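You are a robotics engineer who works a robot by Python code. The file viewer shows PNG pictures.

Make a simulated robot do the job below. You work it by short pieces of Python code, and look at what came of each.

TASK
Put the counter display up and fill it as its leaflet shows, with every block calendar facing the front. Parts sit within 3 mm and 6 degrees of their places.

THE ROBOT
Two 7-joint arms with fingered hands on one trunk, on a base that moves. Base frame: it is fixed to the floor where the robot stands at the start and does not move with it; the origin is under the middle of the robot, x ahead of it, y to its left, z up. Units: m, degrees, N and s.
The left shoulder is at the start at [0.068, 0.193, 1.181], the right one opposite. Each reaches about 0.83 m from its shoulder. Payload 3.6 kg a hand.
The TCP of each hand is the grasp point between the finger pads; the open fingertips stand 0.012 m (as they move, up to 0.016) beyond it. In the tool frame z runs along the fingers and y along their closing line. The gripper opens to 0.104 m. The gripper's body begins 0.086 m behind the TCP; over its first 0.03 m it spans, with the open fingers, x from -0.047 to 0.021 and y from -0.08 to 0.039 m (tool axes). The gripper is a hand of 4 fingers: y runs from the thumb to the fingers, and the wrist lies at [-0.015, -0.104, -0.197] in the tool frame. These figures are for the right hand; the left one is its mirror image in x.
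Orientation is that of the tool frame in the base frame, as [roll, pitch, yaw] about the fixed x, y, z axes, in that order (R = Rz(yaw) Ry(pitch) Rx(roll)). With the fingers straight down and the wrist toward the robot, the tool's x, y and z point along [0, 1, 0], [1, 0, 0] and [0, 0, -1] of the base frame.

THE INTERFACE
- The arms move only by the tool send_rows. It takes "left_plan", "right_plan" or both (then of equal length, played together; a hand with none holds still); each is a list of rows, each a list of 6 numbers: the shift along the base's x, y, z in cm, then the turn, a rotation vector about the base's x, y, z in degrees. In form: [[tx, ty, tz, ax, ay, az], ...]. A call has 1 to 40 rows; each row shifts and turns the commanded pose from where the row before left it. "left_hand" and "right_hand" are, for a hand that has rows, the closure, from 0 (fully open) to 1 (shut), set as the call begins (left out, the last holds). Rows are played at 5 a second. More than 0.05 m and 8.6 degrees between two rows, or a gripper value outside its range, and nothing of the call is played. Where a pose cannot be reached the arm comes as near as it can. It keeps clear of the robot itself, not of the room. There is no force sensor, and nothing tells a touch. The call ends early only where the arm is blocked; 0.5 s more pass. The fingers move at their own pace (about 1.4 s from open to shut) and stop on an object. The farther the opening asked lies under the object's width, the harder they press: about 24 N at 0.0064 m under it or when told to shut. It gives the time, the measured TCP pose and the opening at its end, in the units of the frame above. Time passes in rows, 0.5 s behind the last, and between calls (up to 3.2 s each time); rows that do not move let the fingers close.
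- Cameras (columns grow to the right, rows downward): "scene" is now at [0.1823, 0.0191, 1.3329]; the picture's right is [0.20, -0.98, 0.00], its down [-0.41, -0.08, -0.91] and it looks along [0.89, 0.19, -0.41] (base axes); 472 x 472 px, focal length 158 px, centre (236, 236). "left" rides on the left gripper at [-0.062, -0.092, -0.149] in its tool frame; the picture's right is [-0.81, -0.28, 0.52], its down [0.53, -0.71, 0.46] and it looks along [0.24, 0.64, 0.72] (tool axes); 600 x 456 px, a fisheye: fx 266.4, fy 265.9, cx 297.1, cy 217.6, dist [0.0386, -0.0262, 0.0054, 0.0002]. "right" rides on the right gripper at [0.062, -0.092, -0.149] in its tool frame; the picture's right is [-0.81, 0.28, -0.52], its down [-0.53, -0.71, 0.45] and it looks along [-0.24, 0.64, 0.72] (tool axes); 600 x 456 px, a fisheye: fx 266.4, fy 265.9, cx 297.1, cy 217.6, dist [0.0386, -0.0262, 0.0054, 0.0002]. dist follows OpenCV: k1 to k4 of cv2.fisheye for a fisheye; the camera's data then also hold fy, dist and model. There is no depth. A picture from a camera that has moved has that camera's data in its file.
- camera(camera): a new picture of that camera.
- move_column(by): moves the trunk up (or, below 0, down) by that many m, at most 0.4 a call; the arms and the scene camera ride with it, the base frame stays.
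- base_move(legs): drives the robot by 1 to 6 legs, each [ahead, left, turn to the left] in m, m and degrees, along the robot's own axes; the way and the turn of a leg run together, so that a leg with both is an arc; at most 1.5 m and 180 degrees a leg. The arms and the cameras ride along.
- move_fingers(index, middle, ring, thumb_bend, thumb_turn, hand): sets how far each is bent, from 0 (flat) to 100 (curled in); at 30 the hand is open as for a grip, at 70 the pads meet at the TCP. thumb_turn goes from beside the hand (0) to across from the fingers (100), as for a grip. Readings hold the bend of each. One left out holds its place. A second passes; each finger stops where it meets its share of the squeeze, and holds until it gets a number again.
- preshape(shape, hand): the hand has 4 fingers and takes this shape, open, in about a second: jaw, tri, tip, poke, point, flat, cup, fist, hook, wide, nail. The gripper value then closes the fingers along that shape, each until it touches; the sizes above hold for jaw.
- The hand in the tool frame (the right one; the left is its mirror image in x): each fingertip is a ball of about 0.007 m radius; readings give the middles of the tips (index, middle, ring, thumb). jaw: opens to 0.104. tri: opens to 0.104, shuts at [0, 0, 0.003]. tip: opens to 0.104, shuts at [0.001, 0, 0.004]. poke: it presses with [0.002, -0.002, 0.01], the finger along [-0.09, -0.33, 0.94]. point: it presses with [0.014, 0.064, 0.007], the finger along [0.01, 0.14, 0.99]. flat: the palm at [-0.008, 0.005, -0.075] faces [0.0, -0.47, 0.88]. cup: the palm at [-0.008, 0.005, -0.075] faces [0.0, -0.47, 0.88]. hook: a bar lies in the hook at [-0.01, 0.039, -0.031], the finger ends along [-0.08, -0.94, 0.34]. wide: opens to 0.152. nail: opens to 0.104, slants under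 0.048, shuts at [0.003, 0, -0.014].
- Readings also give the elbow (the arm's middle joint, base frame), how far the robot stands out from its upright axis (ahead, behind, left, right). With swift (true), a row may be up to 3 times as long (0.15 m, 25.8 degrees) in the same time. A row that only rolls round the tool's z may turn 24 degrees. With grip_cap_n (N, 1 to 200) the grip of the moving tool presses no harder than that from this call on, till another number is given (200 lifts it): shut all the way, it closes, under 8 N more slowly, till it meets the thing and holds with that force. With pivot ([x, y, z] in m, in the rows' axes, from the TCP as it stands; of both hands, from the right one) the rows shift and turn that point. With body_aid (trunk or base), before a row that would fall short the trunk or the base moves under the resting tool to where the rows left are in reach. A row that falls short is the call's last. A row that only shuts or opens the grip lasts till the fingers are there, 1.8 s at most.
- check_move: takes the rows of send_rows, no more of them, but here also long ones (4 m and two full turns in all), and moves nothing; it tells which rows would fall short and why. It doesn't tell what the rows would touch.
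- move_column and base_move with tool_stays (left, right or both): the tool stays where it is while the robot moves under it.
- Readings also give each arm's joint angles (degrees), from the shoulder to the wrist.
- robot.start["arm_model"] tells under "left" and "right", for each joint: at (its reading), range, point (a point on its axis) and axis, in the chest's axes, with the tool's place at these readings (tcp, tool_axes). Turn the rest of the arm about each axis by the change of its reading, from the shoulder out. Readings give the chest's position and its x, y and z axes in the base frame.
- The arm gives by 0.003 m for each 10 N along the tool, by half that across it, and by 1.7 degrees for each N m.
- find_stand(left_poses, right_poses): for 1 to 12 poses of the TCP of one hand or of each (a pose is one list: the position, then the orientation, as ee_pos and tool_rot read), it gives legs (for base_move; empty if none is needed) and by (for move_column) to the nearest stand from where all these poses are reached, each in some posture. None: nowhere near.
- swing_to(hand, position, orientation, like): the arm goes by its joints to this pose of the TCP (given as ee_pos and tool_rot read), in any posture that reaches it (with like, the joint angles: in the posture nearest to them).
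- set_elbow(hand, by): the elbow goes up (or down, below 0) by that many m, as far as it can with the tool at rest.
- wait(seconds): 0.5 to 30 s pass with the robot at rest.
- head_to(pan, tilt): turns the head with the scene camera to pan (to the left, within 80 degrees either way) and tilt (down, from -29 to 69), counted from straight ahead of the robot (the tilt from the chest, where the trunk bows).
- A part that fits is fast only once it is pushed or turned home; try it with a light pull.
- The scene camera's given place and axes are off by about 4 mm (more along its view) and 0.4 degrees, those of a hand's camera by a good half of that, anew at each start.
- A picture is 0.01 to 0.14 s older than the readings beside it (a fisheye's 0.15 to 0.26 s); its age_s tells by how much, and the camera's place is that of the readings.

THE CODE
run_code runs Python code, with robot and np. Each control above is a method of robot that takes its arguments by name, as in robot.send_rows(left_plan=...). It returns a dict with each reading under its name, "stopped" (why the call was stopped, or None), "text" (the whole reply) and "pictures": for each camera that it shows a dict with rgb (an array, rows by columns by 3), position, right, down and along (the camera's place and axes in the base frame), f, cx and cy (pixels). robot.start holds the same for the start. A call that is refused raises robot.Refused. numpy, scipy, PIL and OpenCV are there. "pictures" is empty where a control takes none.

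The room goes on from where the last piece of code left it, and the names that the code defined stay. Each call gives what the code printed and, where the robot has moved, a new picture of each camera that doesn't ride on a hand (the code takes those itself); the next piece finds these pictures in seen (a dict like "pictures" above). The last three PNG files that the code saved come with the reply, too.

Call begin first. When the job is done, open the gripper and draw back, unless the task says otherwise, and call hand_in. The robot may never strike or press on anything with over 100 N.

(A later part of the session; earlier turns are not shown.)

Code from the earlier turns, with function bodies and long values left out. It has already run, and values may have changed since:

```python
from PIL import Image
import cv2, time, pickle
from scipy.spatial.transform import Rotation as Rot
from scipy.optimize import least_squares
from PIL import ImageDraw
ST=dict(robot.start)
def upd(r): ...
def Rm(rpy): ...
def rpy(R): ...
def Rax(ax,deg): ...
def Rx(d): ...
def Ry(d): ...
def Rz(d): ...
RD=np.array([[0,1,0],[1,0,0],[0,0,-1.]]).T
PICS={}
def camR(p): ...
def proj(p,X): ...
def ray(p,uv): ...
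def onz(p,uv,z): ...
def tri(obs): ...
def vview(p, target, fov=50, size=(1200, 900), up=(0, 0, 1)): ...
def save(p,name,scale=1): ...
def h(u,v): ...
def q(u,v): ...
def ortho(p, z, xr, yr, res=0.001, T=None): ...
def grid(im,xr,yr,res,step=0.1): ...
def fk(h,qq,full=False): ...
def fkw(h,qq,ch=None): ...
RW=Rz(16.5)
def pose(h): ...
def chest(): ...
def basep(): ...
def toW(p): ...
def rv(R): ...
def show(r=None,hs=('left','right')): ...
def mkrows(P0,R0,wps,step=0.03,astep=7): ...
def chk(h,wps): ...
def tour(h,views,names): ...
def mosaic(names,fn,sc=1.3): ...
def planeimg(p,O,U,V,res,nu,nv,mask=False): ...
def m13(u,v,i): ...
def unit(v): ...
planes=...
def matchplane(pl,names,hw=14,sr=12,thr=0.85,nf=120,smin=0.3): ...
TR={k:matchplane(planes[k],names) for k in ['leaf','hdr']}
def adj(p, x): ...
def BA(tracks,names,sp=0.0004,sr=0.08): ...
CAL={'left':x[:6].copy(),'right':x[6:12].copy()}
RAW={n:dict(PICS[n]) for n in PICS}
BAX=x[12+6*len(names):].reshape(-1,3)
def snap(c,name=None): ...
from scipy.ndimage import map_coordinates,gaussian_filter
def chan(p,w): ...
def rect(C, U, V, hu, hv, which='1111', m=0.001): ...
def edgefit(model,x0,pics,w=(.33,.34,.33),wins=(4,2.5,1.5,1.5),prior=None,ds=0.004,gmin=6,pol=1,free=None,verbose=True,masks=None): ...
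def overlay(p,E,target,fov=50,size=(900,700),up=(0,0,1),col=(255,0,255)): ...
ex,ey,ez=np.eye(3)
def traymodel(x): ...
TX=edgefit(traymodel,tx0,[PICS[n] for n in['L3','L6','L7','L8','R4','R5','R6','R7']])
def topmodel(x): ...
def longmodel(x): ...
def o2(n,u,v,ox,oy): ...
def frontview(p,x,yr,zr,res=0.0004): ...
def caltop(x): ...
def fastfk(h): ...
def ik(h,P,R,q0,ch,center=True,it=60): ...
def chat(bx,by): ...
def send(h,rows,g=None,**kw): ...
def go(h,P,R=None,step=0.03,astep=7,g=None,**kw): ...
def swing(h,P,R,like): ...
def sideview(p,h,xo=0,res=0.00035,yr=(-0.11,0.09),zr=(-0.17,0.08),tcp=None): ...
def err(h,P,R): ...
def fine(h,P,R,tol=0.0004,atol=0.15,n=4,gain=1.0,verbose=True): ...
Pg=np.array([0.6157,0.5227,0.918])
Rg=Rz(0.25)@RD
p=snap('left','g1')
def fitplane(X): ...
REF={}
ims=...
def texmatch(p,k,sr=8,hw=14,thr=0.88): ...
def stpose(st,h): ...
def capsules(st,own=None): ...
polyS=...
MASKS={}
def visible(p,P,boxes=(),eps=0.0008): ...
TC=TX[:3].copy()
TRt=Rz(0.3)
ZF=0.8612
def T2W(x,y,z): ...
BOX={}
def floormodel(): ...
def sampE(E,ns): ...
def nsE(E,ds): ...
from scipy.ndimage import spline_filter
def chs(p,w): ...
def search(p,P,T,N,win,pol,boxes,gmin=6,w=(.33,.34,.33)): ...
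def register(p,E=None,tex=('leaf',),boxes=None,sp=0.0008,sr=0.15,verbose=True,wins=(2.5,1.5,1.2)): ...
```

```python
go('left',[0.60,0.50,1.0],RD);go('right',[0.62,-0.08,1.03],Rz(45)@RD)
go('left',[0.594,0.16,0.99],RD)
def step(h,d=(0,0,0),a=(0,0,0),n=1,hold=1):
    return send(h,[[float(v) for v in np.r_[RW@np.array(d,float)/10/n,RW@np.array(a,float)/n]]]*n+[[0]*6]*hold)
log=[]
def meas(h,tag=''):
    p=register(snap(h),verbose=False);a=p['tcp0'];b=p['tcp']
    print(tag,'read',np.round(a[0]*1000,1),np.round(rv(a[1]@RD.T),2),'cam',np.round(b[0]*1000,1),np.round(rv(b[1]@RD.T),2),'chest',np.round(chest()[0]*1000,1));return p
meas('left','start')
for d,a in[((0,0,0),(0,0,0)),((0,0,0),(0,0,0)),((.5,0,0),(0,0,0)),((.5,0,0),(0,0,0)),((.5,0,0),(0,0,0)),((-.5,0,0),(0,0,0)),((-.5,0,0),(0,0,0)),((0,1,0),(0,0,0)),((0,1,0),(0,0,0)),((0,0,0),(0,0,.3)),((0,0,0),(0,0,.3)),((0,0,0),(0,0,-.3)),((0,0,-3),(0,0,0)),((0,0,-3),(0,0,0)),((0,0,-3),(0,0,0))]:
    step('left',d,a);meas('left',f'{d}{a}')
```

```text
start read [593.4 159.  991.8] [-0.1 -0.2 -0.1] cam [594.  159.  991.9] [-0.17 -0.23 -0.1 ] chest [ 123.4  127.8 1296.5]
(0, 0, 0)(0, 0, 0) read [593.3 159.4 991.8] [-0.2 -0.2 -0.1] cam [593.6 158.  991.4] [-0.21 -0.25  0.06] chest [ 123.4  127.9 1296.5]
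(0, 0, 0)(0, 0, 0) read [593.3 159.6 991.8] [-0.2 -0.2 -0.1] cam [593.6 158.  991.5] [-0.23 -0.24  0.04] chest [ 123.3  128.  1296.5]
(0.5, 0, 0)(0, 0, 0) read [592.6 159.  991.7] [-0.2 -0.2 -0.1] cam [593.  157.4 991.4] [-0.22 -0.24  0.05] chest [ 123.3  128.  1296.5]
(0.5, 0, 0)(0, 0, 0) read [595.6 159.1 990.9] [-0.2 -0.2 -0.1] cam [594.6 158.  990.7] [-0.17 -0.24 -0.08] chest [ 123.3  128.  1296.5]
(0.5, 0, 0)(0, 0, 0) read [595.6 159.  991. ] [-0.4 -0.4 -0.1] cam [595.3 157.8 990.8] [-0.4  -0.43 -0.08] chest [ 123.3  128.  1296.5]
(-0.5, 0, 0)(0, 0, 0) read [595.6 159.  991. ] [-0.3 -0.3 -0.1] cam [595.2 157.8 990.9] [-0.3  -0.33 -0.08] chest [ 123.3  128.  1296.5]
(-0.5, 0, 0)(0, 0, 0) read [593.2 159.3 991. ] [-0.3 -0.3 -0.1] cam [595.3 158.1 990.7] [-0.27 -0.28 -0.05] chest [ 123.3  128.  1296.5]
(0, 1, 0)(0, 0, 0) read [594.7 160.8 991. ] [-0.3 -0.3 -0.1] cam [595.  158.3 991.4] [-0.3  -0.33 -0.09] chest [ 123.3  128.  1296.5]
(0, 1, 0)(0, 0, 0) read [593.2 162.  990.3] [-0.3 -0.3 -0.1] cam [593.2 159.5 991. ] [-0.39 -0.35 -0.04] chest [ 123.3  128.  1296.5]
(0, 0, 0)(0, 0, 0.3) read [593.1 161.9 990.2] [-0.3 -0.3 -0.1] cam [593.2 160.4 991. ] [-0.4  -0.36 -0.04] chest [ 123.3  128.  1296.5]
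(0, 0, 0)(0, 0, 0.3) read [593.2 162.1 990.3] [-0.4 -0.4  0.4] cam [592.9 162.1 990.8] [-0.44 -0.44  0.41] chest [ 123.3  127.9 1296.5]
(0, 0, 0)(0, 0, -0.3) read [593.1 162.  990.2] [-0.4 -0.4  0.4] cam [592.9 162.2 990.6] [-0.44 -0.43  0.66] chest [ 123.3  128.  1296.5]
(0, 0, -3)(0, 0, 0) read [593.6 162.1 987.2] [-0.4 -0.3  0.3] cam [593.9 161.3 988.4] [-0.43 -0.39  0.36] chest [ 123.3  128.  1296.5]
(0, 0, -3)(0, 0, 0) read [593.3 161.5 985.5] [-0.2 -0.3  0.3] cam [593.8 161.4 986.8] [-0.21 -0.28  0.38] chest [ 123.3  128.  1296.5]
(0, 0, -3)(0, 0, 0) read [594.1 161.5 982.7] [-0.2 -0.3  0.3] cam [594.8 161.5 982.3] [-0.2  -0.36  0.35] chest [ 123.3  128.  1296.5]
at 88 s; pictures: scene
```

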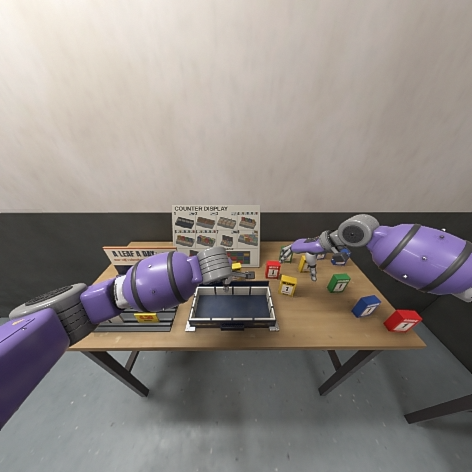

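```python
def meas(h,tag=''):
    p=register(snap(h),verbose=False,sp=0.003,sr=0.5);a=p['tcp0'];b=p['tcp']
    print(tag,'read',np.round(a[0]*1000,1),np.round(rv(a[1]@RD.T),2),'cam',np.round(b[0]*1000,1),np.round(rv(b[1]@RD.T),2),ST[h+'_joint angles'],ST['clock']);return p
for i in range(3):
    upd(robot.wait(seconds=0.6));meas('left','wait')
for d,a in[((.5,0,0),(0,0,0))]*5+[((-.5,0,0),(0,0,0))]*5:
    step('left',d,a);meas('left',f'{d[0]:4}');upd(robot.wait(seconds=1));meas('left','    ')
```

```text
wait read [594.2 161.6 982.6] [-0.2 -0.3  0.3] cam [594.9 161.5 982.1] [-0.21 -0.37  0.34] [70.1, 29.0, -73.2, 110.7, 27.6, -88.7, 73.3] 88.6
wait read [594.2 161.7 982.7] [-0.2 -0.3  0.3] cam [594.8 161.6 982.3] [-0.21 -0.37  0.34] [70.1, 29.0, -73.2, 110.7, 27.6, -88.7, 73.3] 89.2
wait read [594.2 161.7 982.7] [-0.2 -0.3  0.3] cam [594.9 161.5 982.3] [-0.21 -0.38  0.34] [70.1, 29.0, -73.2, 110.7, 27.6, -88.7, 73.3] 89.8
 0.5 read [594.2 161.6 982.7] [-0.2 -0.3  0.3] cam [594.9 161.5 982.3] [-0.21 -0.37  0.34] [70.1, 29.0, -73.2, 110.7, 27.6, -88.7, 73.3] 90.3
     read [594.2 161.7 982.6] [-0.2 -0.3  0.3] cam [595.  161.6 982.2] [-0.21 -0.37  0.34] [70.1, 29.0, -73.2, 110.7, 27.6, -88.7, 73.3] 91.3
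 0.5 read [594.7 161.6 981.4] [-0.2 -0.3  0.3] cam [596.4 160.7 982. ] [-0.23 -0.39  0.44] [70.2, 28.9, -73.2, 110.4, 27.7, -88.5, 73.2] 91.8
     read [594.6 161.4 981.5] [-0.2 -0.3  0.3] cam [596.8 160.4 982.2] [-0.25 -0.38  0.44] [70.2, 28.9, -73.2, 110.4, 27.7, -88.5, 73.2] 92.8
 0.5 read [596.2 162.1 982.4] [-0.2 -0.3  0.3] cam [596.5 161.4 982. ] [-0.15 -0.42  0.33] [70.2, 28.9, -73.1, 110.2, 27.7, -88.4, 73.1] 93.3
     read [596.2 161.9 982.5] [-0.2 -0.3  0.3] cam [597.5 161.4 982. ] [-0.15 -0.39  0.34] [70.2, 28.9, -73.1, 110.2, 27.7, -88.4, 73.1] 94.3
 0.5 read [596.2 161.9 982.5] [-0.2 -0.3  0.3] cam [597.6 161.4 982. ] [-0.14 -0.4   0.34] [70.2, 28.9, -73.1, 110.2, 27.7, -88.4, 73.1] 94.8
     read [596.2 161.9 982.5] [-0.2 -0.3  0.3] cam [597.5 161.4 982. ] [-0.15 -0.4   0.34] [70.2, 28.9, -73.1, 110.2, 27.7, -88.4, 73.1] 95.8
 0.5 read [596.6 161.5 982. ] [-0.4 -0.3  0.4] cam [597.4 160.6 981.8] [-0.41 -0.33  0.53] [70.3, 28.8, -73.1, 110.0, 27.8, -88.3, 73.0] 96.3
     read [596.6 161.5 982. ] [-0.3 -0.3  0.5] cam [597.9 160.5 982. ] [-0.33 -0.33  0.62] [70.3, 28.8, -73.1, 110.0, 27.7, -88.3, 73.0] 97.3
-0.5 read [596.6 161.5 982. ] [-0.3 -0.3  0.5] cam [597.9 160.5 982. ] [-0.33 -0.33  0.62] [70.3, 28.8, -73.1, 110.0, 27.8, -88.3, 73.0] 97.8
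     read [596.6 161.5 982. ] [-0.3 -0.3  0.5] cam [597.9 160.5 982. ] [-0.33 -0.33  0.62] [70.3, 28.8, -73.1, 110.0, 27.8, -88.3, 73.0] 98.8
-0.5 read [594.9 161.  982.4] [-0.3 -0.3  0.5] cam [597.  160.1 981.2] [-0.37 -0.33  0.58] [70.2, 28.9, -73.1, 110.2, 27.7, -88.4, 73.1] 99.3
     read [594.9 161.1 982.3] [-0.3 -0.3  0.5] cam [596.4 160.2 981. ] [-0.36 -0.34  0.59] [70.2, 28.9, -73.1, 110.2, 27.7, -88.4, 73.1] 100.3
-0.5 read [595.3 161.1 982.8] [-0.3 -0.3  0.3] cam [596.5 161.  983. ] [-0.25 -0.36  0.38] [70.1, 28.9, -73.1, 110.4, 27.6, -88.5, 73.1] 100.8
     read [595.2 161.3 982.7] [-0.3 -0.2  0.4] cam [595.5 161.1 982.9] [-0.25 -0.28  0.47] [70.1, 28.9, -73.1, 110.4, 27.6, -88.6, 73.1] 101.8
-0.5 read [595.2 161.2 982.7] [-0.3 -0.2  0.4] cam [595.5 161.1 982.8] [-0.25 -0.28  0.47] [70.1, 28.9, -73.1, 110.4, 27.6, -88.6, 73.1] 102.3
     read [595.2 161.2 982.7] [-0.3 -0.2  0.4] cam [595.5 161.  982.8] [-0.26 -0.28  0.46] [70.1, 28.9, -73.1, 110.4, 27.6, -88.6, 73.1] 103.3
-0.5 read [595.2 161.2 982.7] [-0.3 -0.2  0.4] cam [595.5 161.  982.9] [-0.26 -0.28  0.46] [70.1, 28.9, -73.1, 110.4, 27.6, -88.6, 73.1] 103.8
     read [595.2 161.2 982.7] [-0.3 -0.2  0.4] cam [595.5 161.  982.8] [-0.25 -0.28  0.47] [70.1, 28.9, -73.1, 110.4, 27.6, -88.6, 73.1] 104.8
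at 105 s; pictures: scene
```

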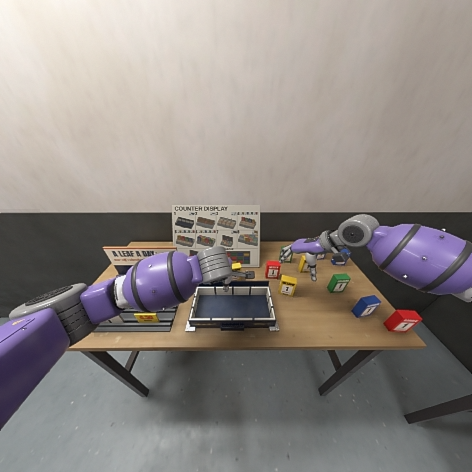

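```python
def rest(t=0.6): upd(robot.wait(seconds=t))
go('left',[0.60,0.35,1.02],RD);go('left',Pg+[0,0,0.06],Rg);go('left',Pg+[0,0,0.025],Rg,step=0.015)
go('left',Pg,Rg,step=0.008);rest();show(None,['left'])
fine('left',Pg,Rg,tol=0.001,atol=0.35,n=2)
p0=snap('left','pre')
r=send('left',[[0]*6],g=1.0,grip_cap_n=14);rest();print(ST['left_gripper_width'],ST['left_fingertips']);show(None,['left'])
p1=snap('left','gr')
save(np.hstack([vview(p,Pg+[0,-0.04,-0.01],60,(900,700))['rgb'] for p in(p0,p1)]),'a')
```

```text
left [0.6147 0.5243 0.9193] rot [0.1 0.2 0.2] w 0.0207 q [59.7, 70.4, -67.7, 91.2, 55.9, -38.7, 32.4] el [0.25 0.61 1.21]
base [0.1231 0.1279 0.    ] chest [0.124  0.1281 1.2967] t 111.2
  fine [ 0.98 -1.6  -1.3 ] [-0.1  -0.2   0.05]
  fine [-0.34  1.71  0.1 ] [-0.1  -0.3   0.05]
  fine [-0.99 -0.5   0.6 ] [-0.1   0.3  -0.35]
0.0 [[-0.0083, 0.0069, 0.0056], [0.0087, 0.0073, 0.0044], [0.0252, -0.0063, -0.0642], [0.0, -0.0081, 0.0026]]
left [0.6167 0.5234 0.9172] rot [ 0.1 -0.4  0.7] w 0.0 q [59.2, 70.3, -67.6, 91.2, 54.6, -38.2, 33.8] el [0.25 0.61 1.21]
base [0.1231 0.1279 0.    ] chest [0.124  0.1281 1.2967] t 114.4
at 114 s; pictures: scene, a.png
```

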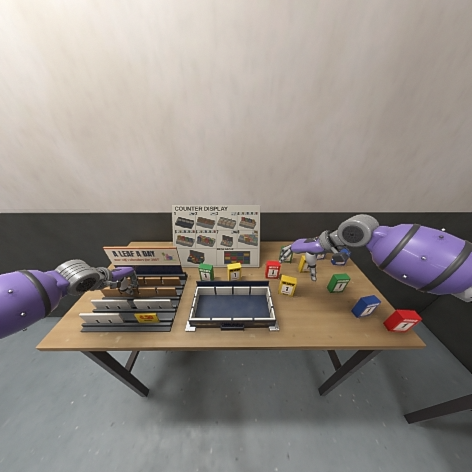

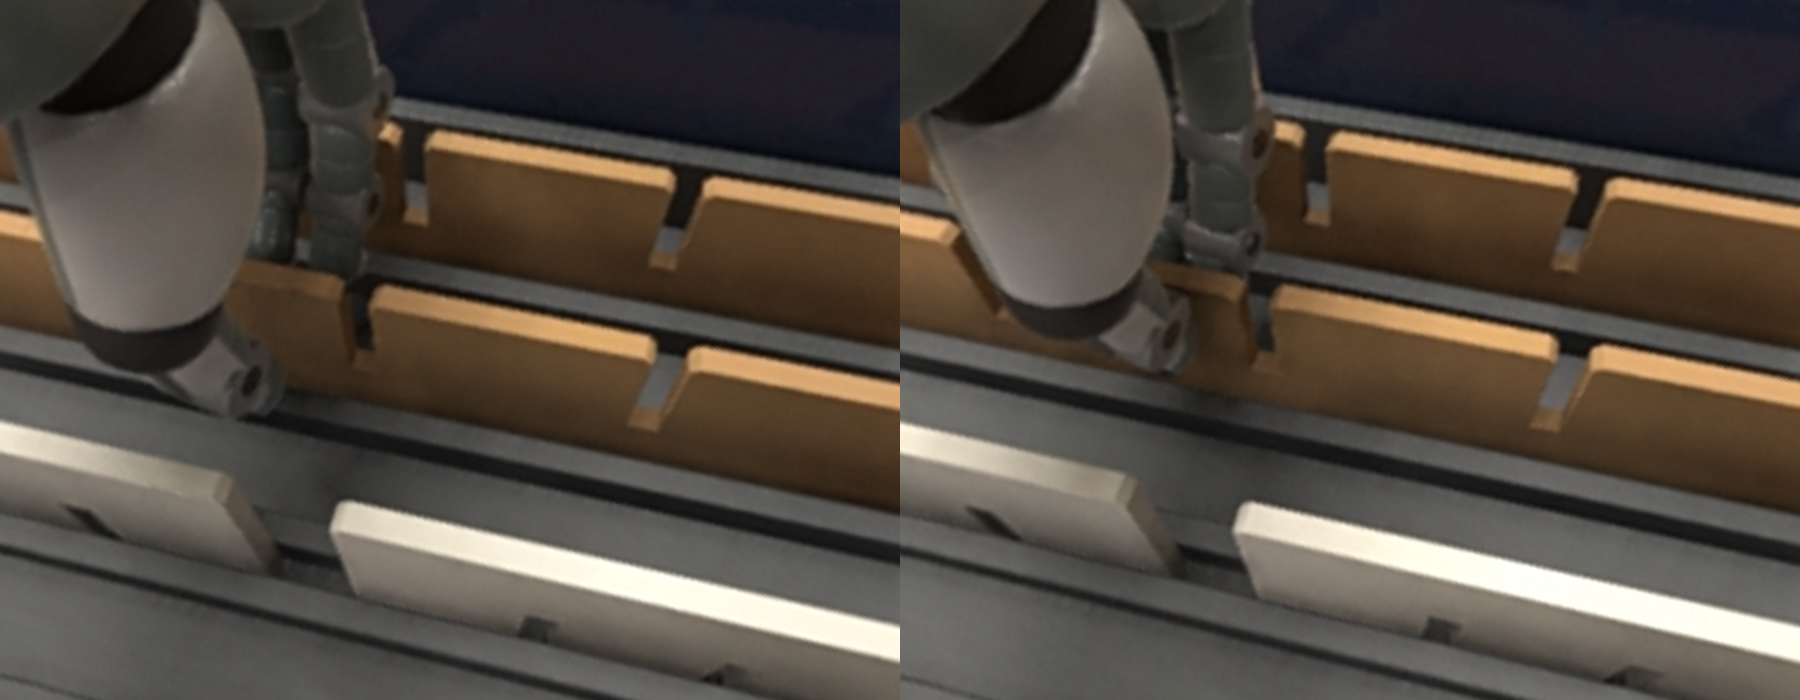

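```python
step('left',(0,0,24),n=4);rest();p1=snap('left','l1');print(ST['left_gripper_width'],ST['left_fingertips'])
step('left',(0,0,60),n=5);rest();p2=snap('left','l2');print(ST['left_gripper_width'],ST['left_fingertips']);show()
save(p1,'a',2);save(p2,'b',2)
```

```text
0.0 [[-0.0083, 0.0069, 0.0056], [0.0087, 0.0073, 0.0044], [0.0254, -0.0046, -0.0652], [0.0, -0.0081, 0.0026]]
0.0 [[-0.0083, 0.0069, 0.0056], [0.0087, 0.0073, 0.0044], [0.0254, -0.0046, -0.0652], [0.0, -0.0081, 0.0026]]
left [0.6157 0.5232 1.0006] rot [-0.5 -0.4  0.5] w 0.0 q [65.3, 75.4, -62.7, 98.5, 62.5, -48.5, 30.0] el [0.24 0.62 1.24]
right [ 0.621  -0.0819  1.0303] rot [-0.1 -0.  44.9] w 0.1039 q [74.4, 58.7, -64.5, 99.9, 81.4, -56.8, -8.9] el [ 0.31 -0.32  1.22]
base [0.1231 0.1279 0.    ] chest [0.124  0.1281 1.2967] t 118.3
at 118 s; pictures: scene, a.png, b.png
```

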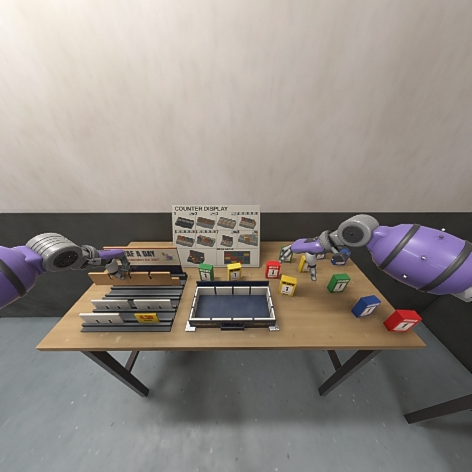

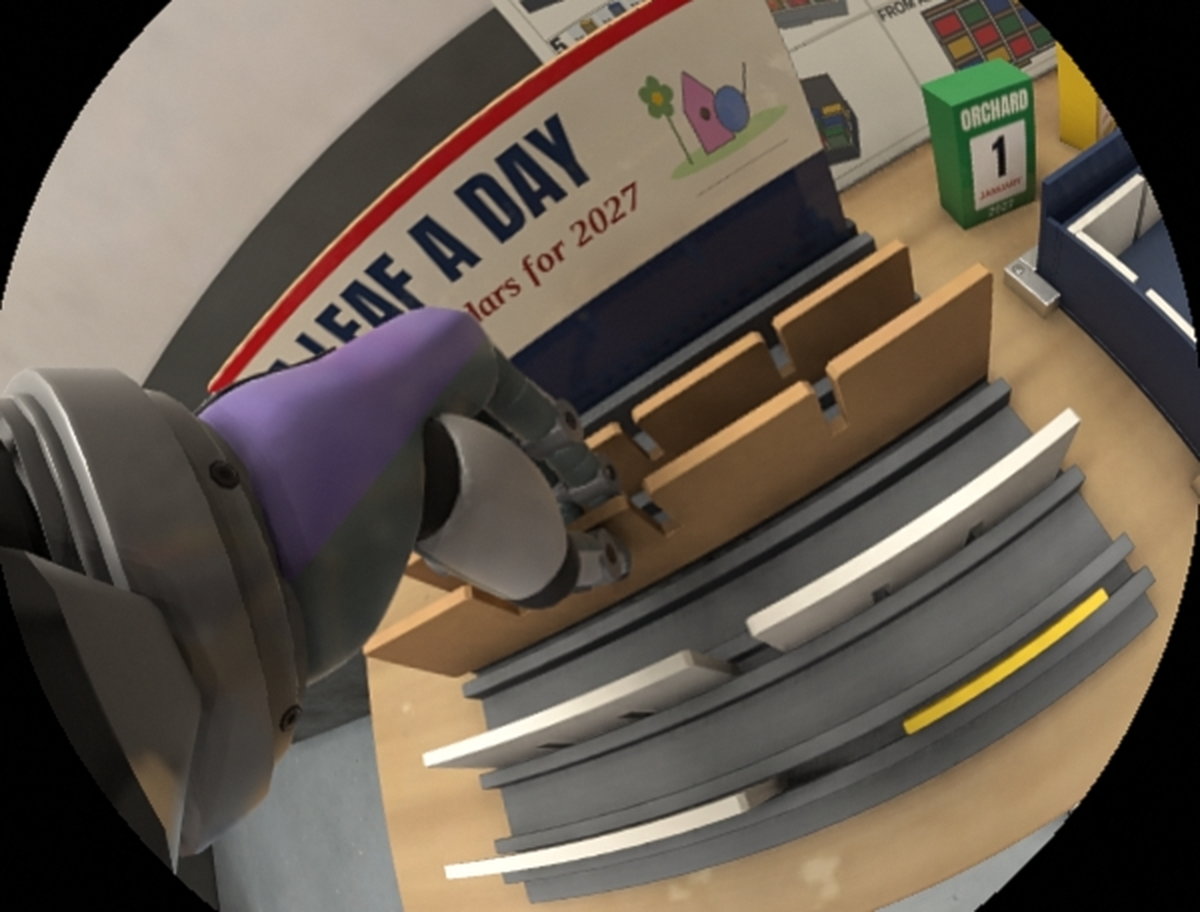

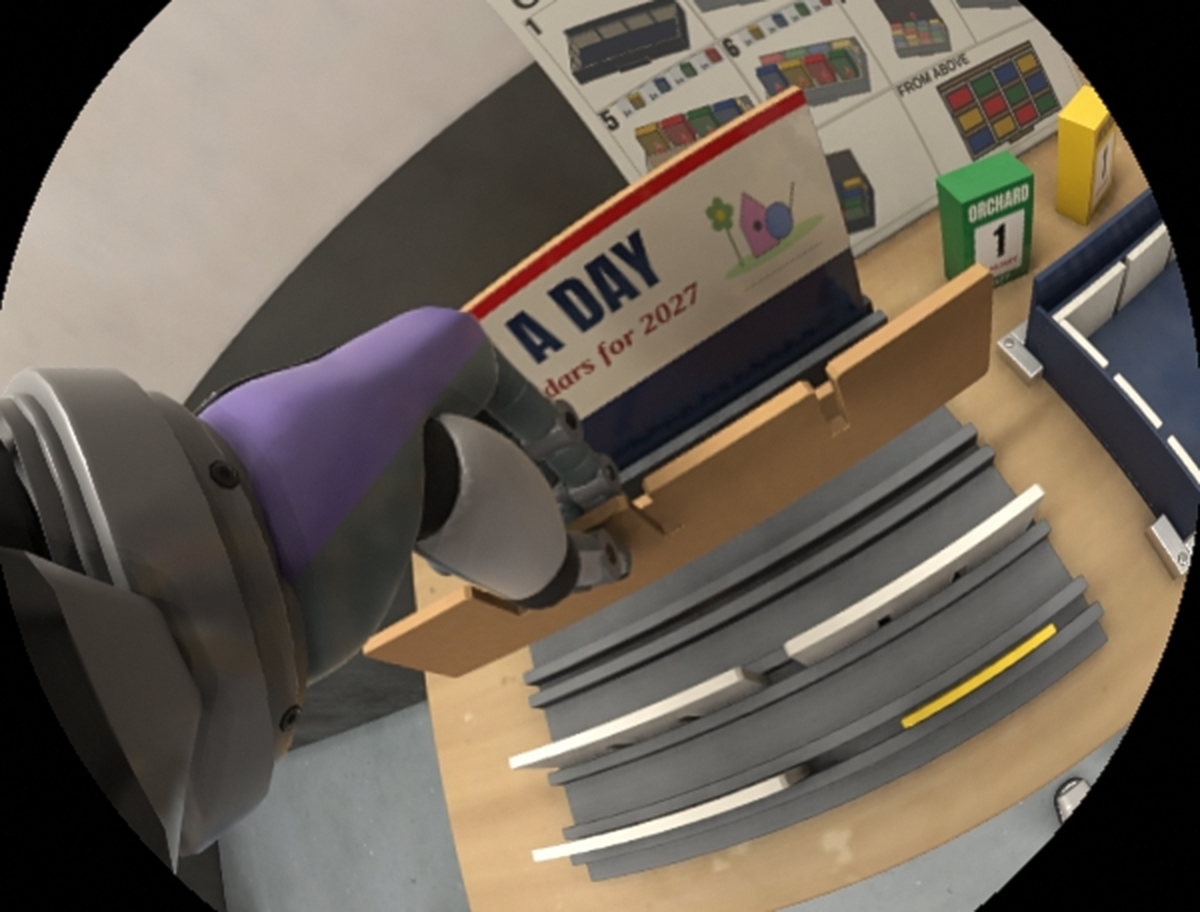

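```python
go('right',[0.68,-0.05,1.02],Rz(75)@RD)
go('left',[0.594,0.162,1.0],Rz(0.3)@RD,step=0.025)
go('left',[0.594,0.162,0.975],Rz(0.3)@RD,step=0.01);rest();show()
pl=register(snap('left'));pr=register(snap('right'))
save(pl,'a',2);save(pr,'b',2)
```

```text
left [0.5919 0.1616 0.9728] rot [0.2 0.  0.2] w 0.0 q [69.4, 28.6, -73.5, 109.8, 26.9, -88.3, 72.8] el [0.39 0.45 1.14]
right [ 0.6793 -0.0475  1.0193] rot [ 0.   0.2 75. ] w 0.1039 q [80.4, 37.8, -62.4, 65.1, 98.7, -72.7, -56.4] el [ 0.39 -0.24  1.21]
base [0.1231 0.1279 0.    ] chest [0.1243 0.128  1.2963] t 124.9
reg left edges 333 0.33 tex 128 0.06 dTCP [ 0.08 -0.18 -0.29] [-0.03 -0.02  0.16]
reg right edges 443 0.11 tex 69 0.13 dTCP [ 0.04 -1.17  1.03] [-0.07 -0.08 -0.  ]
at 125 s; pictures: scene, a.png, b.png
```

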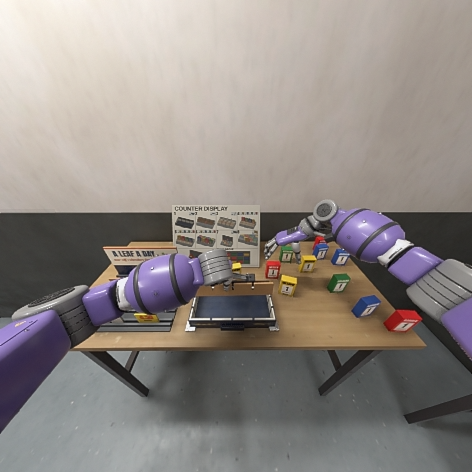

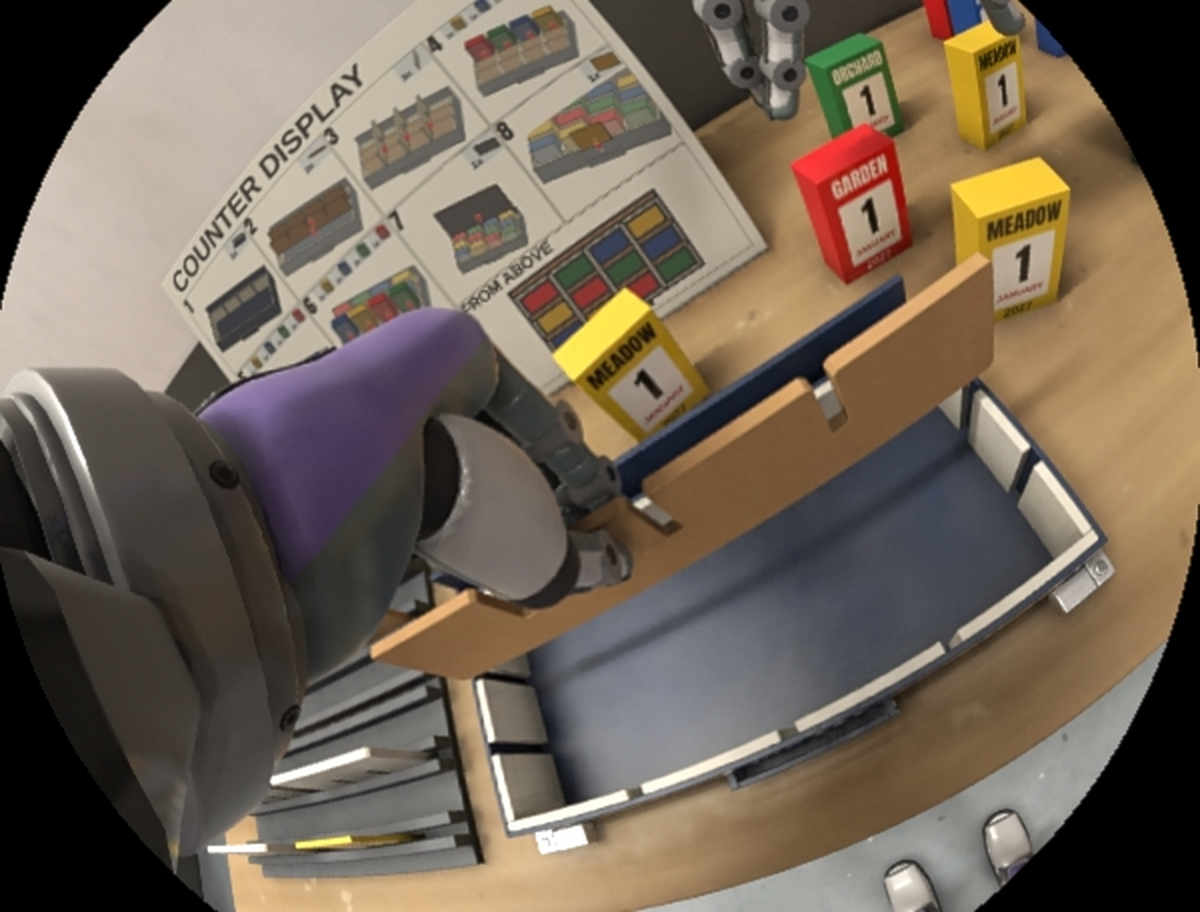

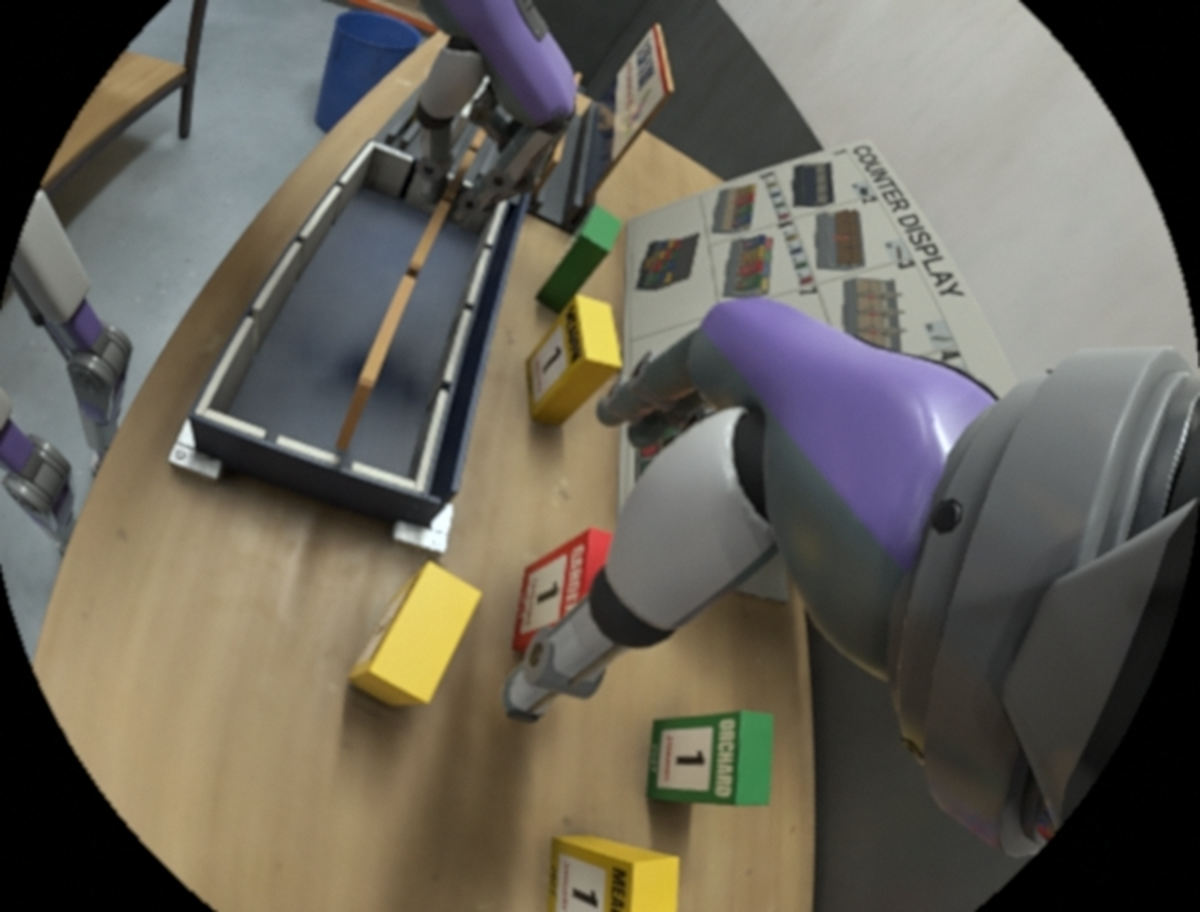

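```python
def platedges(t,hl,H,slots=(),sw=0.0075,sd=0.03,sup=True,c=0.005):
    E=[];v=lambda *a:np.array(a,float)
    cuts=[-hl]+[y+s*sw/2 for y in slots for s in(-1,1)]+[hl];seg=[(cuts[i]+c,cuts[i+1]-c) for i in range(0,len(cuts),2)];full=[(-hl+c,hl-c)]
    for s in(-1,1):
        for a,b in(seg if sup else full):E.append((v(s*t/2,a,0),v(s*t/2,b,0),v(s,0,1)))
        for a,b in(full if sup else seg):E.append((v(s*t/2,a,-H),v(s*t/2,b,-H),v(s,0,-1)))
        for e in(-1,1):E.append((v(s*t/2,e*hl,-c),v(s*t/2,e*hl,-H+c),v(s,e,0)))
        for y in slots:
            for e in(-1,1):
                z0,z1=(-c,-sd+0.002) if sup else (-H+c,-H+sd-0.002)
                E.append((v(s*t/2,y+e*sw/2,z0),v(s*t/2,y+e*sw/2,z1),v(s,-e,0)))
    return E
def xf(E,P,R): return [(P+R@a,P+R@b,R@n) for a,b,n in E]
def fitobj(geo,dims,P0,R0,pics,sig=None,dsig=None,wins=(5,3,2,1.5,1.2),boxes=None,ds=0.003,gmin=5,verbose=True,minsep=1.8):
    # geo(dims)->(edges,(center,half)) in the object's frame
    boxes=list(BOX.values()) if boxes is None else boxes
    sig=np.array(sig if sig is not None else [.003,.003,.003,3,3,3],float);dims=np.array(dims,float);nd=0 if dsig is None else len(dims)
    S=np.r_[sig,dsig if nd else []];x=np.zeros(6+nd);ns=nsE(geo(dims)[0],ds)
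    def st(x):
        return P0+x[:3],Rot.from_rotvec(np.radians(x[3:6])).as_matrix()@R0,dims+(x[6:] if nd else 0)
    base=sampE(geo(dims)[0],ns)
    def sm(x):
        P,R,d=st(x);a,b,c=sampE(geo(d)[0],ns) if nd else base;return P+a@R.T,b@R.T,c@R.T
    eid=np.repeat(np.arange(len(ns)),ns)
    for win in wins:
        P,R,d=st(x);cc,hs=geo(d)[1];own=(P+R@np.array(cc),R,hs);Q,T,N=sm(x);O=[]
        for p in pics:
            vis=visible(p,Q,boxes+[own]);uv=proj(p,Q)
            i,m,n=search(p,Q,T,N,win,0,boxes+[own],gmin)
            if len(i):
                # drop points whose match lies nearer to another parallel visible edge
                vi=np.where(vis)[0];dd=uv[vi][None]-m[:,None];dn=np.abs((dd*n[:,None]).sum(2));dt=np.abs(dd[...,0]*n[:,None,1]-dd[...,1]*n[:,None,0])
                oth=(eid[vi][None]!=eid[i][:,None])&(dt<3)&(np.abs(T[i]@T[vi].T)>0.9)
                own_d=np.abs(((uv[i]-m)*n).sum(1));sep=np.abs(((uv[vi][None]-uv[i][:,None])*n[:,None]).sum(2))
                k=~(oth&((dn<own_d[:,None])|(sep<minsep))).any(1);i,m,n=i[k],m[k],n[k]
            O.append((i,m,n))
        def f(x,sep=False):
            Q=sm(x)[0];o=[((proj(p,Q[i])-m)*n).sum(1) if len(i) else np.zeros(0) for p,(i,m,n) in zip(pics,O)]
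            return o if sep else np.r_[np.concatenate(o),0.5*x/S]
        x=least_squares(f,x,loss='cauchy' if win<2.5 else 'soft_l1',f_scale=0.4,x_scale=S).x
    if verbose: print('fit n,med',[(len(o),round(float(np.median(np.abs(o))),2) if len(o) else None) for o in f(x,True)])
    return st(x)
def geoL(d): return platedges(d[0],d[1],d[2],(-0.07,0,0.07),d[3],0.03,True),((0,0,-d[2]/2),(d[0]/2,d[1],d[2]/2))
def ovl(p,geo,d,P,R,target,fov=60,size=(900,700),up=(0,0,1),extra=None):
    E=xf(geo(d)[0],P,R);cc,hs=geo(d)[1];Q,T,N=sampE(E,nsE(E,0.002));k=visible(p,Q,list(BOX.values())+[(P+R@np.array(cc),R,hs)])
    v=vview(p,target,fov,size,up);im=v['rgb'].copy()
    for a in proj(v,Q[k]) if k.any() else []:
        if np.abs(a).max()<5000: cv2.circle(im,tuple((a*16).astype(int)),14,(255,0,255),-1,cv2.LINE_AA,4)
    if extra is not None:
        for a in proj(v,extra):
            if np.abs(a).max()<5000: cv2.circle(im,tuple((a*16).astype(int)),20,(0,255,0),-1,cv2.LINE_AA,4)
    return im
def inT(X): return np.r_[(TRt.T@(X-TC))[:2],X[2]-TC[2]]*1000
Pt,Rt=pl['tcp'];P0=Pt+np.array([-0.001,-0.0205,0.0088]);R0=np.eye(3)
P,R,dL=fitobj(geoL,[0.005,0.141,0.06,0.007],P0,R0,[pl,pr],dsig=[.002,.002,.005,.002],wins=(7,5,3,2,1.5,1.2))
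print(inT(P),rv(TRt.T@R),dL)
BOX['held']=(P+R@[0,0,-dL[2]/2],R,(0.004,dL[1]+.001,dL[2]/2+.001))
pl=register(PICS['left']);pr=register(PICS['right']);del BOX['held']
P,R,dL=fitobj(geoL,dL,P,R,[pl,pr],dsig=[.002,.002,.005,.002],wins=(2,1.5,1.2))
print(inT(P),rv(TRt.T@R),dL,[inT(P+R@[0,s*dL[1],-dL[2]]) for s in(-1,1)])
save(ovl(pl,geoL,dL,P,R,P+[0,-0.02,-0.03],105,(1600,900)),'a');save(ovl(pr,geoL,dL,P,R,P+[0,-0.1,-0.03],50,(900,1100)),'b')
```

```text
fit n,med [(226, 0.09), (171, 0.14)]
[19.1855 -1.0873 75.4709] [-1.7464  1.9035 -0.1737] [0.0062 0.1416 0.0594 0.0075]
reg left edges 320 0.33 tex 128 0.06 dTCP [ 0.08 -0.18 -0.29] [-0.03 -0.02  0.16]
reg right edges 442 0.11 tex 69 0.13 dTCP [ 0.04 -1.16  1.04] [-0.07 -0.08 -0.  ]
fit n,med [(227, 0.09), (170, 0.14)]
[19.184  -1.0897 75.4617] [-1.7451  1.9127 -0.1737] [0.0062 0.1416 0.0594 0.0075] [array([  16.8428, -144.3824,   20.4687]), array([ 17.557 , 138.5935,  11.8344])]
at 125 s; pictures: a.png, b.png
```

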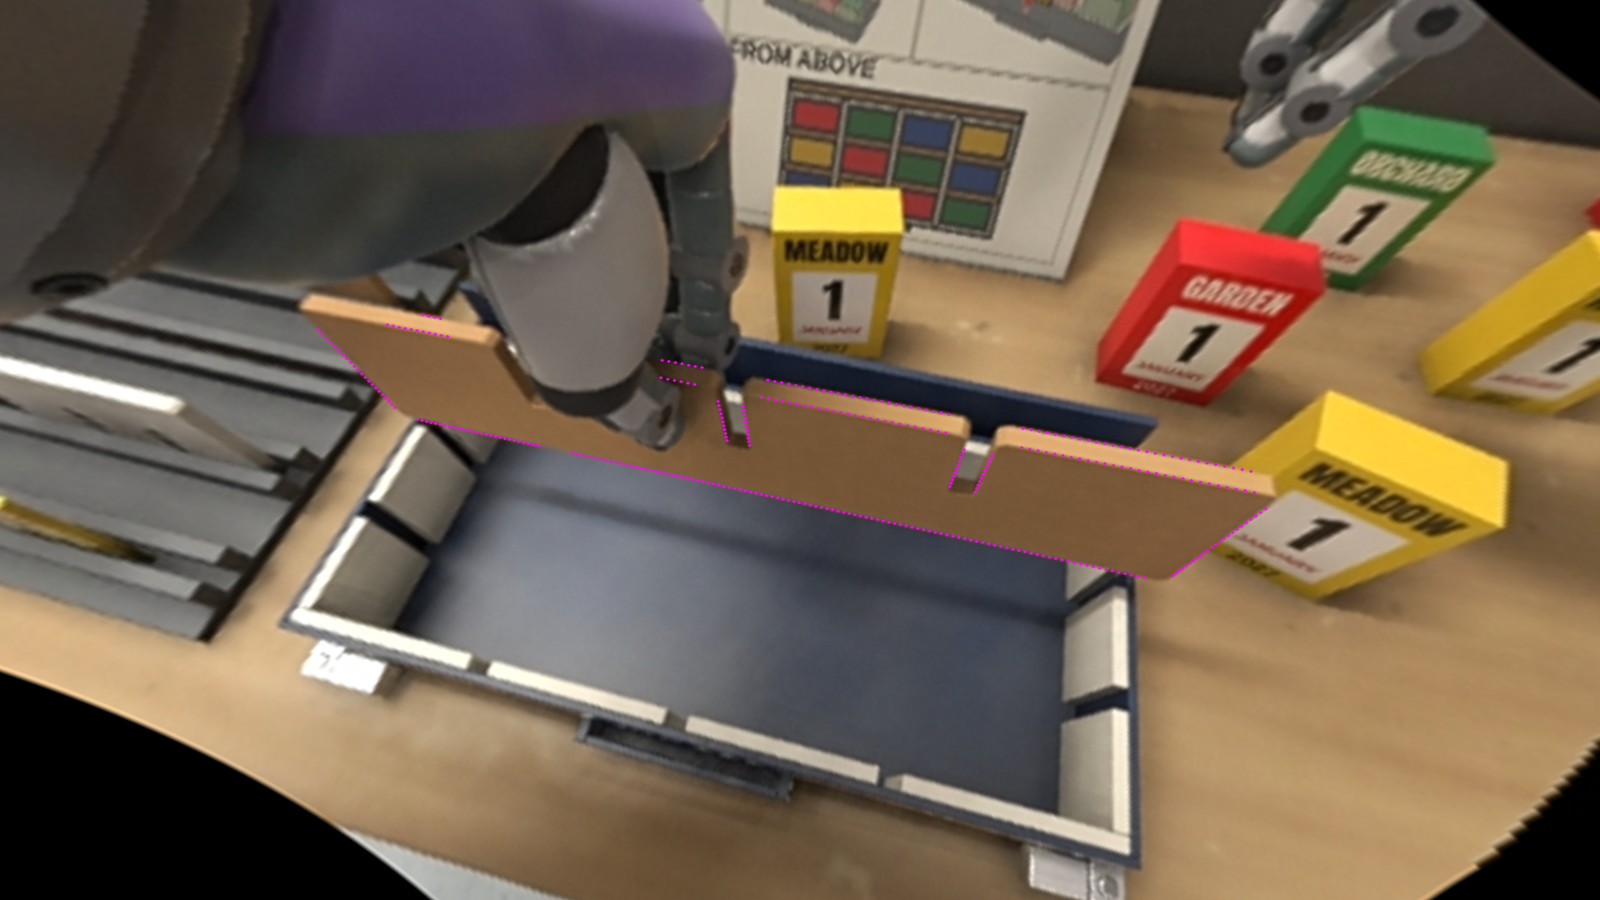

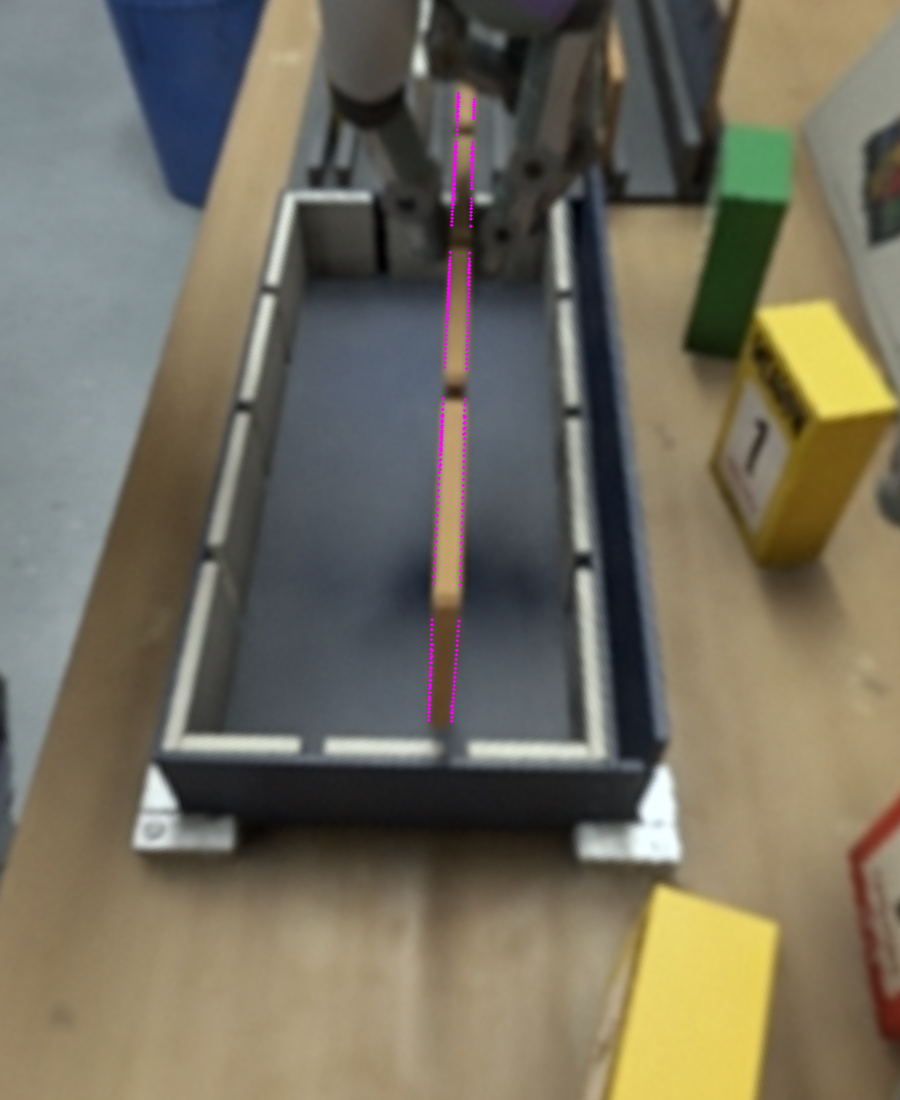

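```python
print(ST['left_fingertips'])
E=traymodel(TX)+floormodel();ns=nsE(E,0.003);Q,T,N=sampE(E,ns);eid=np.repeat(np.arange(len(ns)),ns)
hb=(P+R@[0,0,-0.03],R,(0.004,0.142,0.031))
for p in(pl,pr):
    i,m,n=search(p,Q,T,N,2,1,list(BOX.values())+[hb],10);e=((m-proj(p,Q[i]))*n).sum(1)
    for k in np.unique(eid[i]):
        s=eid[i]==k
        if s.sum()>=4: print(np.round(inT((E[k][0]+E[k][1])/2)).astype(int),np.round(E[k][2]).astype(int),s.sum(),np.round(np.median(e[s]),2),end=' | ')
    print()
v=vview(pl,T2W(-0.021,0.14,0.9),25,(800,700));v2=vview(pr,T2W(0.0,-0.14,0.9),25,(800,700));save(np.hstack([v['rgb'],v2['rgb']]),'a')
```

```text
[[-0.0081, 0.006, 0.0036], [0.0083, 0.0058, 0.0038], [0.0247, -0.0042, -0.0648], [0.0002, -0.0094, 0.0028]]
[ -60 -105    0] [1 0 0] 20 -0.21 | [ -65 -105    0] [-1  0  0] 20 -0.35 | [-60 -35   0] [1 0 0] 20 -0.35 | [-65 -35   0] [-1  0  0] 20 -0.35 | [-60  35   0] [1 0 0] 20 -0.49 | [-65  35   0] [-1  0  0] 20 -0.37 | [-60 105   0] [1 0 0] 20 -0.27 | [-65 105   0] [-1  0  0] 20 -0.15 | [ -42 -137    0] [0 1 0] 11 -0.02 | [ -42 -142    0] [ 0 -1  0] 11 -0.43 | [   0 -137    0] [0 1 0] 11 0.06 | [   0 -142    0] [ 0 -1  0] 11 -0.37 | [-42 142   0] [0 1 0] 11 -0.26 | [-42 137   0] [ 0 -1  0] 11 0.05 | [  0 142   0] [0 1 0] 11 -0.15 | [  0 137   0] [ 0 -1  0] 11 -0.15 | [ -42 -137  -46] [0 1 0] 10 -0.58 | [   0 -137  -46] [0 1 0] 10 -0.53 | [  42 -137  -46] [0 1 0] 5 -0.41 | [-42 137 -46] [ 0 -1  0] 9 -0.66 | [  0 137 -46] [ 0 -1  0] 10 -0.72 | [ 42 137 -46] [ 0 -1  0] 4 -0.84 | 
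[ -60 -105    0] [1 0 0] 20 0.09 | [ -65 -105    0] [-1  0  0] 20 -0.16 | [-60 -35   0] [1 0 0] 20 0.02 | [-65 -35   0] [-1  0  0] 20 -0.02 | [-60  35   0] [1 0 0] 20 0.0 | [-65  35   0] [-1  0  0] 20 0.04 | [-60 105   0] [1 0 0] 20 0.05 | [-65 105   0] [-1  0  0] 20 0.06 | [ -42 -137    0] [0 1 0] 11 -0.11 | [ -42 -142    0] [ 0 -1  0] 11 -0.03 | [   0 -137    0] [0 1 0] 11 -0.14 | [   0 -142    0] [ 0 -1  0] 11 -0.18 | [  42 -137    0] [0 1 0] 11 -0.04 | [  42 -142    0] [ 0 -1  0] 9 -0.26 | [  65 -105    0] [1 0 0] 20 -0.21 | [  60 -105    0] [-1  0  0] 20 -0.07 | [ 65 -35   0] [1 0 0] 20 -0.07 | [ 60 -35   0] [-1  0  0] 20 0.05 | [65 35  0] [1 0 0] 19 0.07 | [60 35  0] [-1  0  0] 20 0.2 | [ 65 105   0] [1 0 0] 20 0.23 | [ 60 105   0] [-1  0  0] 18 0.49 | [-42 142   0] [0 1 0] 10 0.85 | [-42 137   0] [ 0 -1  0] 10 0.37 |
at 125 s; pictures: a.png
```

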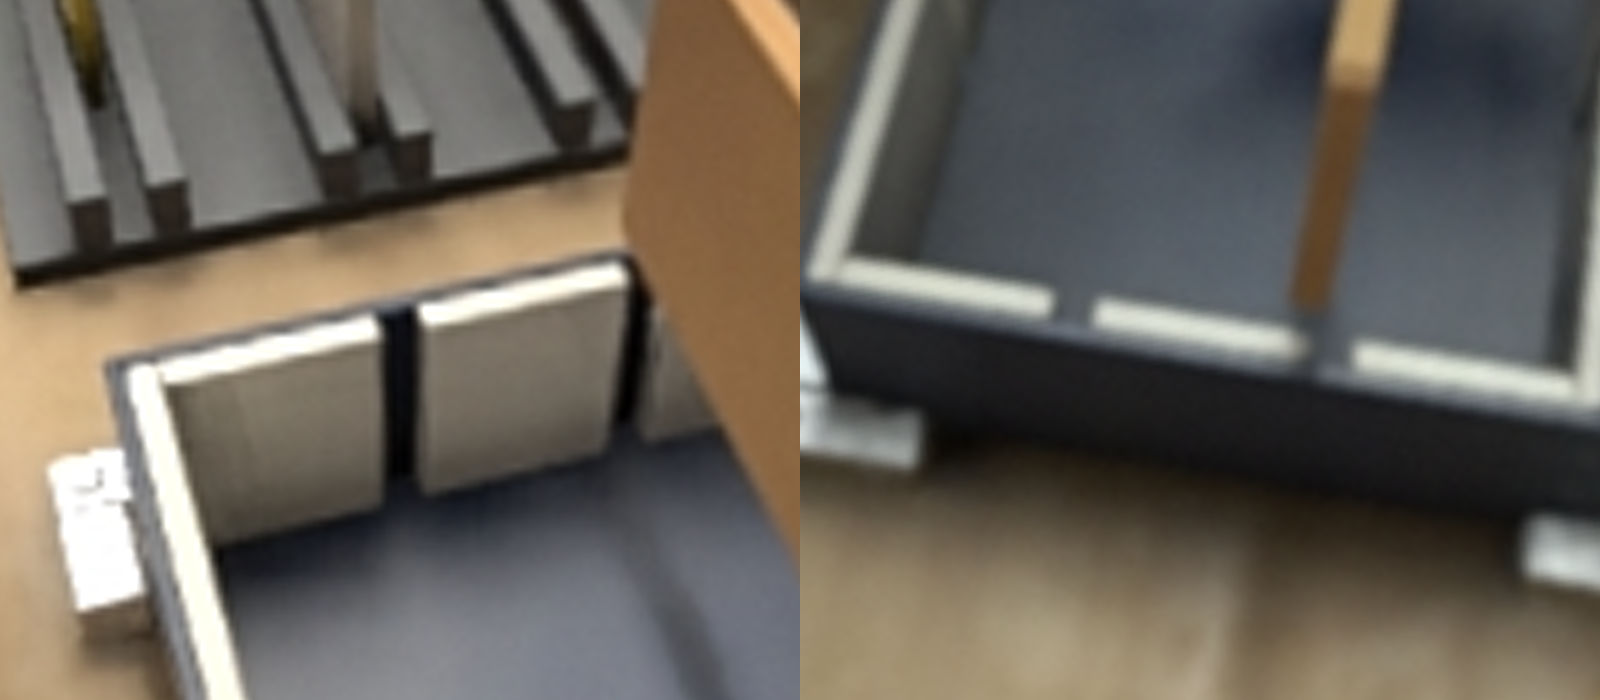

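```python
ZF=0.8622;TX[6]=0.005;TX[4]-=0.0001;TX[5]-=0.0001;TX[7]=0.0073
class Obj: pass
def hold(h,geo,dims,P,R,tcp=None):
    o=Obj();o.h=h;o.geo=geo;o.d=np.array(dims);Pt,Rt=tcp or pose(h);o.p=Rt.T@(P-Pt);o.r=Rt.T@R;o.P=P;o.R=R;return o
def obox(o,P=None,R=None,m=0.001):
    P=o.P if P is None else P;R=o.R if R is None else R;cc,hs=o.geo(o.d)[1];return (P+R@np.array(cc),R,np.array(hs)+m)
def track(o,cams=('left','right'),wins=(4,2.5,1.5,1.2),sig=None,quiet=False,static=False,E=None):
    if static: P,R=o.P,o.R
    else: Pt,Rt=pose(o.h);P=Pt+Rt@o.p;R=Rt@o.r
    bx=list(BOX.values())+[obox(o,P,R,0.002)];o.pics={c:register(snap(c),E=E,boxes=bx,verbose=False,sp=0.0015,sr=0.25) for c in cams}
    Pt,Rt=o.pics[o.h]['tcp'] if o.h in o.pics else pose(o.h)
    if not static: P=Pt+Rt@o.p;R=Rt@o.r
    P,R,_=fitobj(o.geo,o.d,P,R,list(o.pics.values()),wins=wins,sig=sig,verbose=not quiet)
    p2=Rt.T@(P-Pt);r2=Rt.T@R;slip=((Rt@(p2-o.p))*1000,rv(Rt@r2@o.r.T@Rt.T))
    o.p,o.r,o.P,o.R,o.tcp=p2,r2,P,R,(Pt,Rt)
    cc,hs=o.geo(o.d)[1];H=2*hs[2]
    print('top',np.round(inT(P),1),'rot',np.round(rv(TRt.T@R),2),'ends',[np.round(inT(P+R@[0,s*hs[1],-H]),1).tolist() for s in(-1,1)],'slip',np.round(slip[0],1),np.round(slip[1],1))
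    return o
def moveobj(o,P,R,step_=0.006,astep=1.5,gain=1.0,w=0.6):
    Rd=R@o.R.T;Pn=P+Rd@(o.tcp[0]-o.P);d=(Pn-o.tcp[0])*gain;a=rv(Rd)*gain
    n=max(1,int(np.ceil(max(np.linalg.norm(d)/step_,np.linalg.norm(a)/astep))))
    step(o.h,d*1000,a,n);rest(w)
def objat(o,x,y,zb,R):
    # pose of the top centre such that the bottom centre is at tray x,y (mm), zb mm above the rim
    H=2*o.geo(o.d)[1][1][2];return T2W(x/1000,y/1000,TC[2]+zb/1000)+R@np.array([0,0,H]),R
o=hold('left',geoL,dL,P,R,pl['tcp']);track(o)
moveobj(o,*objat(o,21,0,9,TRt@Rx(-0.6)));track(o)
moveobj(o,*objat(o,21,0,5,TRt@Rx(-0.6)));track(o)
```

```text
fit n,med [(226, 0.08), (170, 0.14)]
top [19.2 -1.1 75.6] rot [-1.73  1.94 -0.16] ends [[16.9, -144.4, 20.5], [17.5, 138.6, 12.0]] slip [ 0. -0. -0.] [0. 0. 0.]
fit n,med [(156, 0.14), (124, 0.44)]
top [26.5 -0.5 68.5] rot [ 0.81  6.96 -0.38] ends [[18.2, -141.2, 7.6], [20.3, 141.9, 11.5]] slip [ 2.3 -1.5  0.3] [ 1.3  6.9 -0.2]
fit n,med [(152, 0.15), (81, 0.28)]
top [21.6  0.9 69.5] rot [-0.05  4.3  -0.57] ends [[15.7, -140.7, 10.5], [18.5, 142.4, 10.1]] slip [ 1.  -0.   2.7] [ 0.8  4.3 -0.4]
at 128 s; pictures: scene
```

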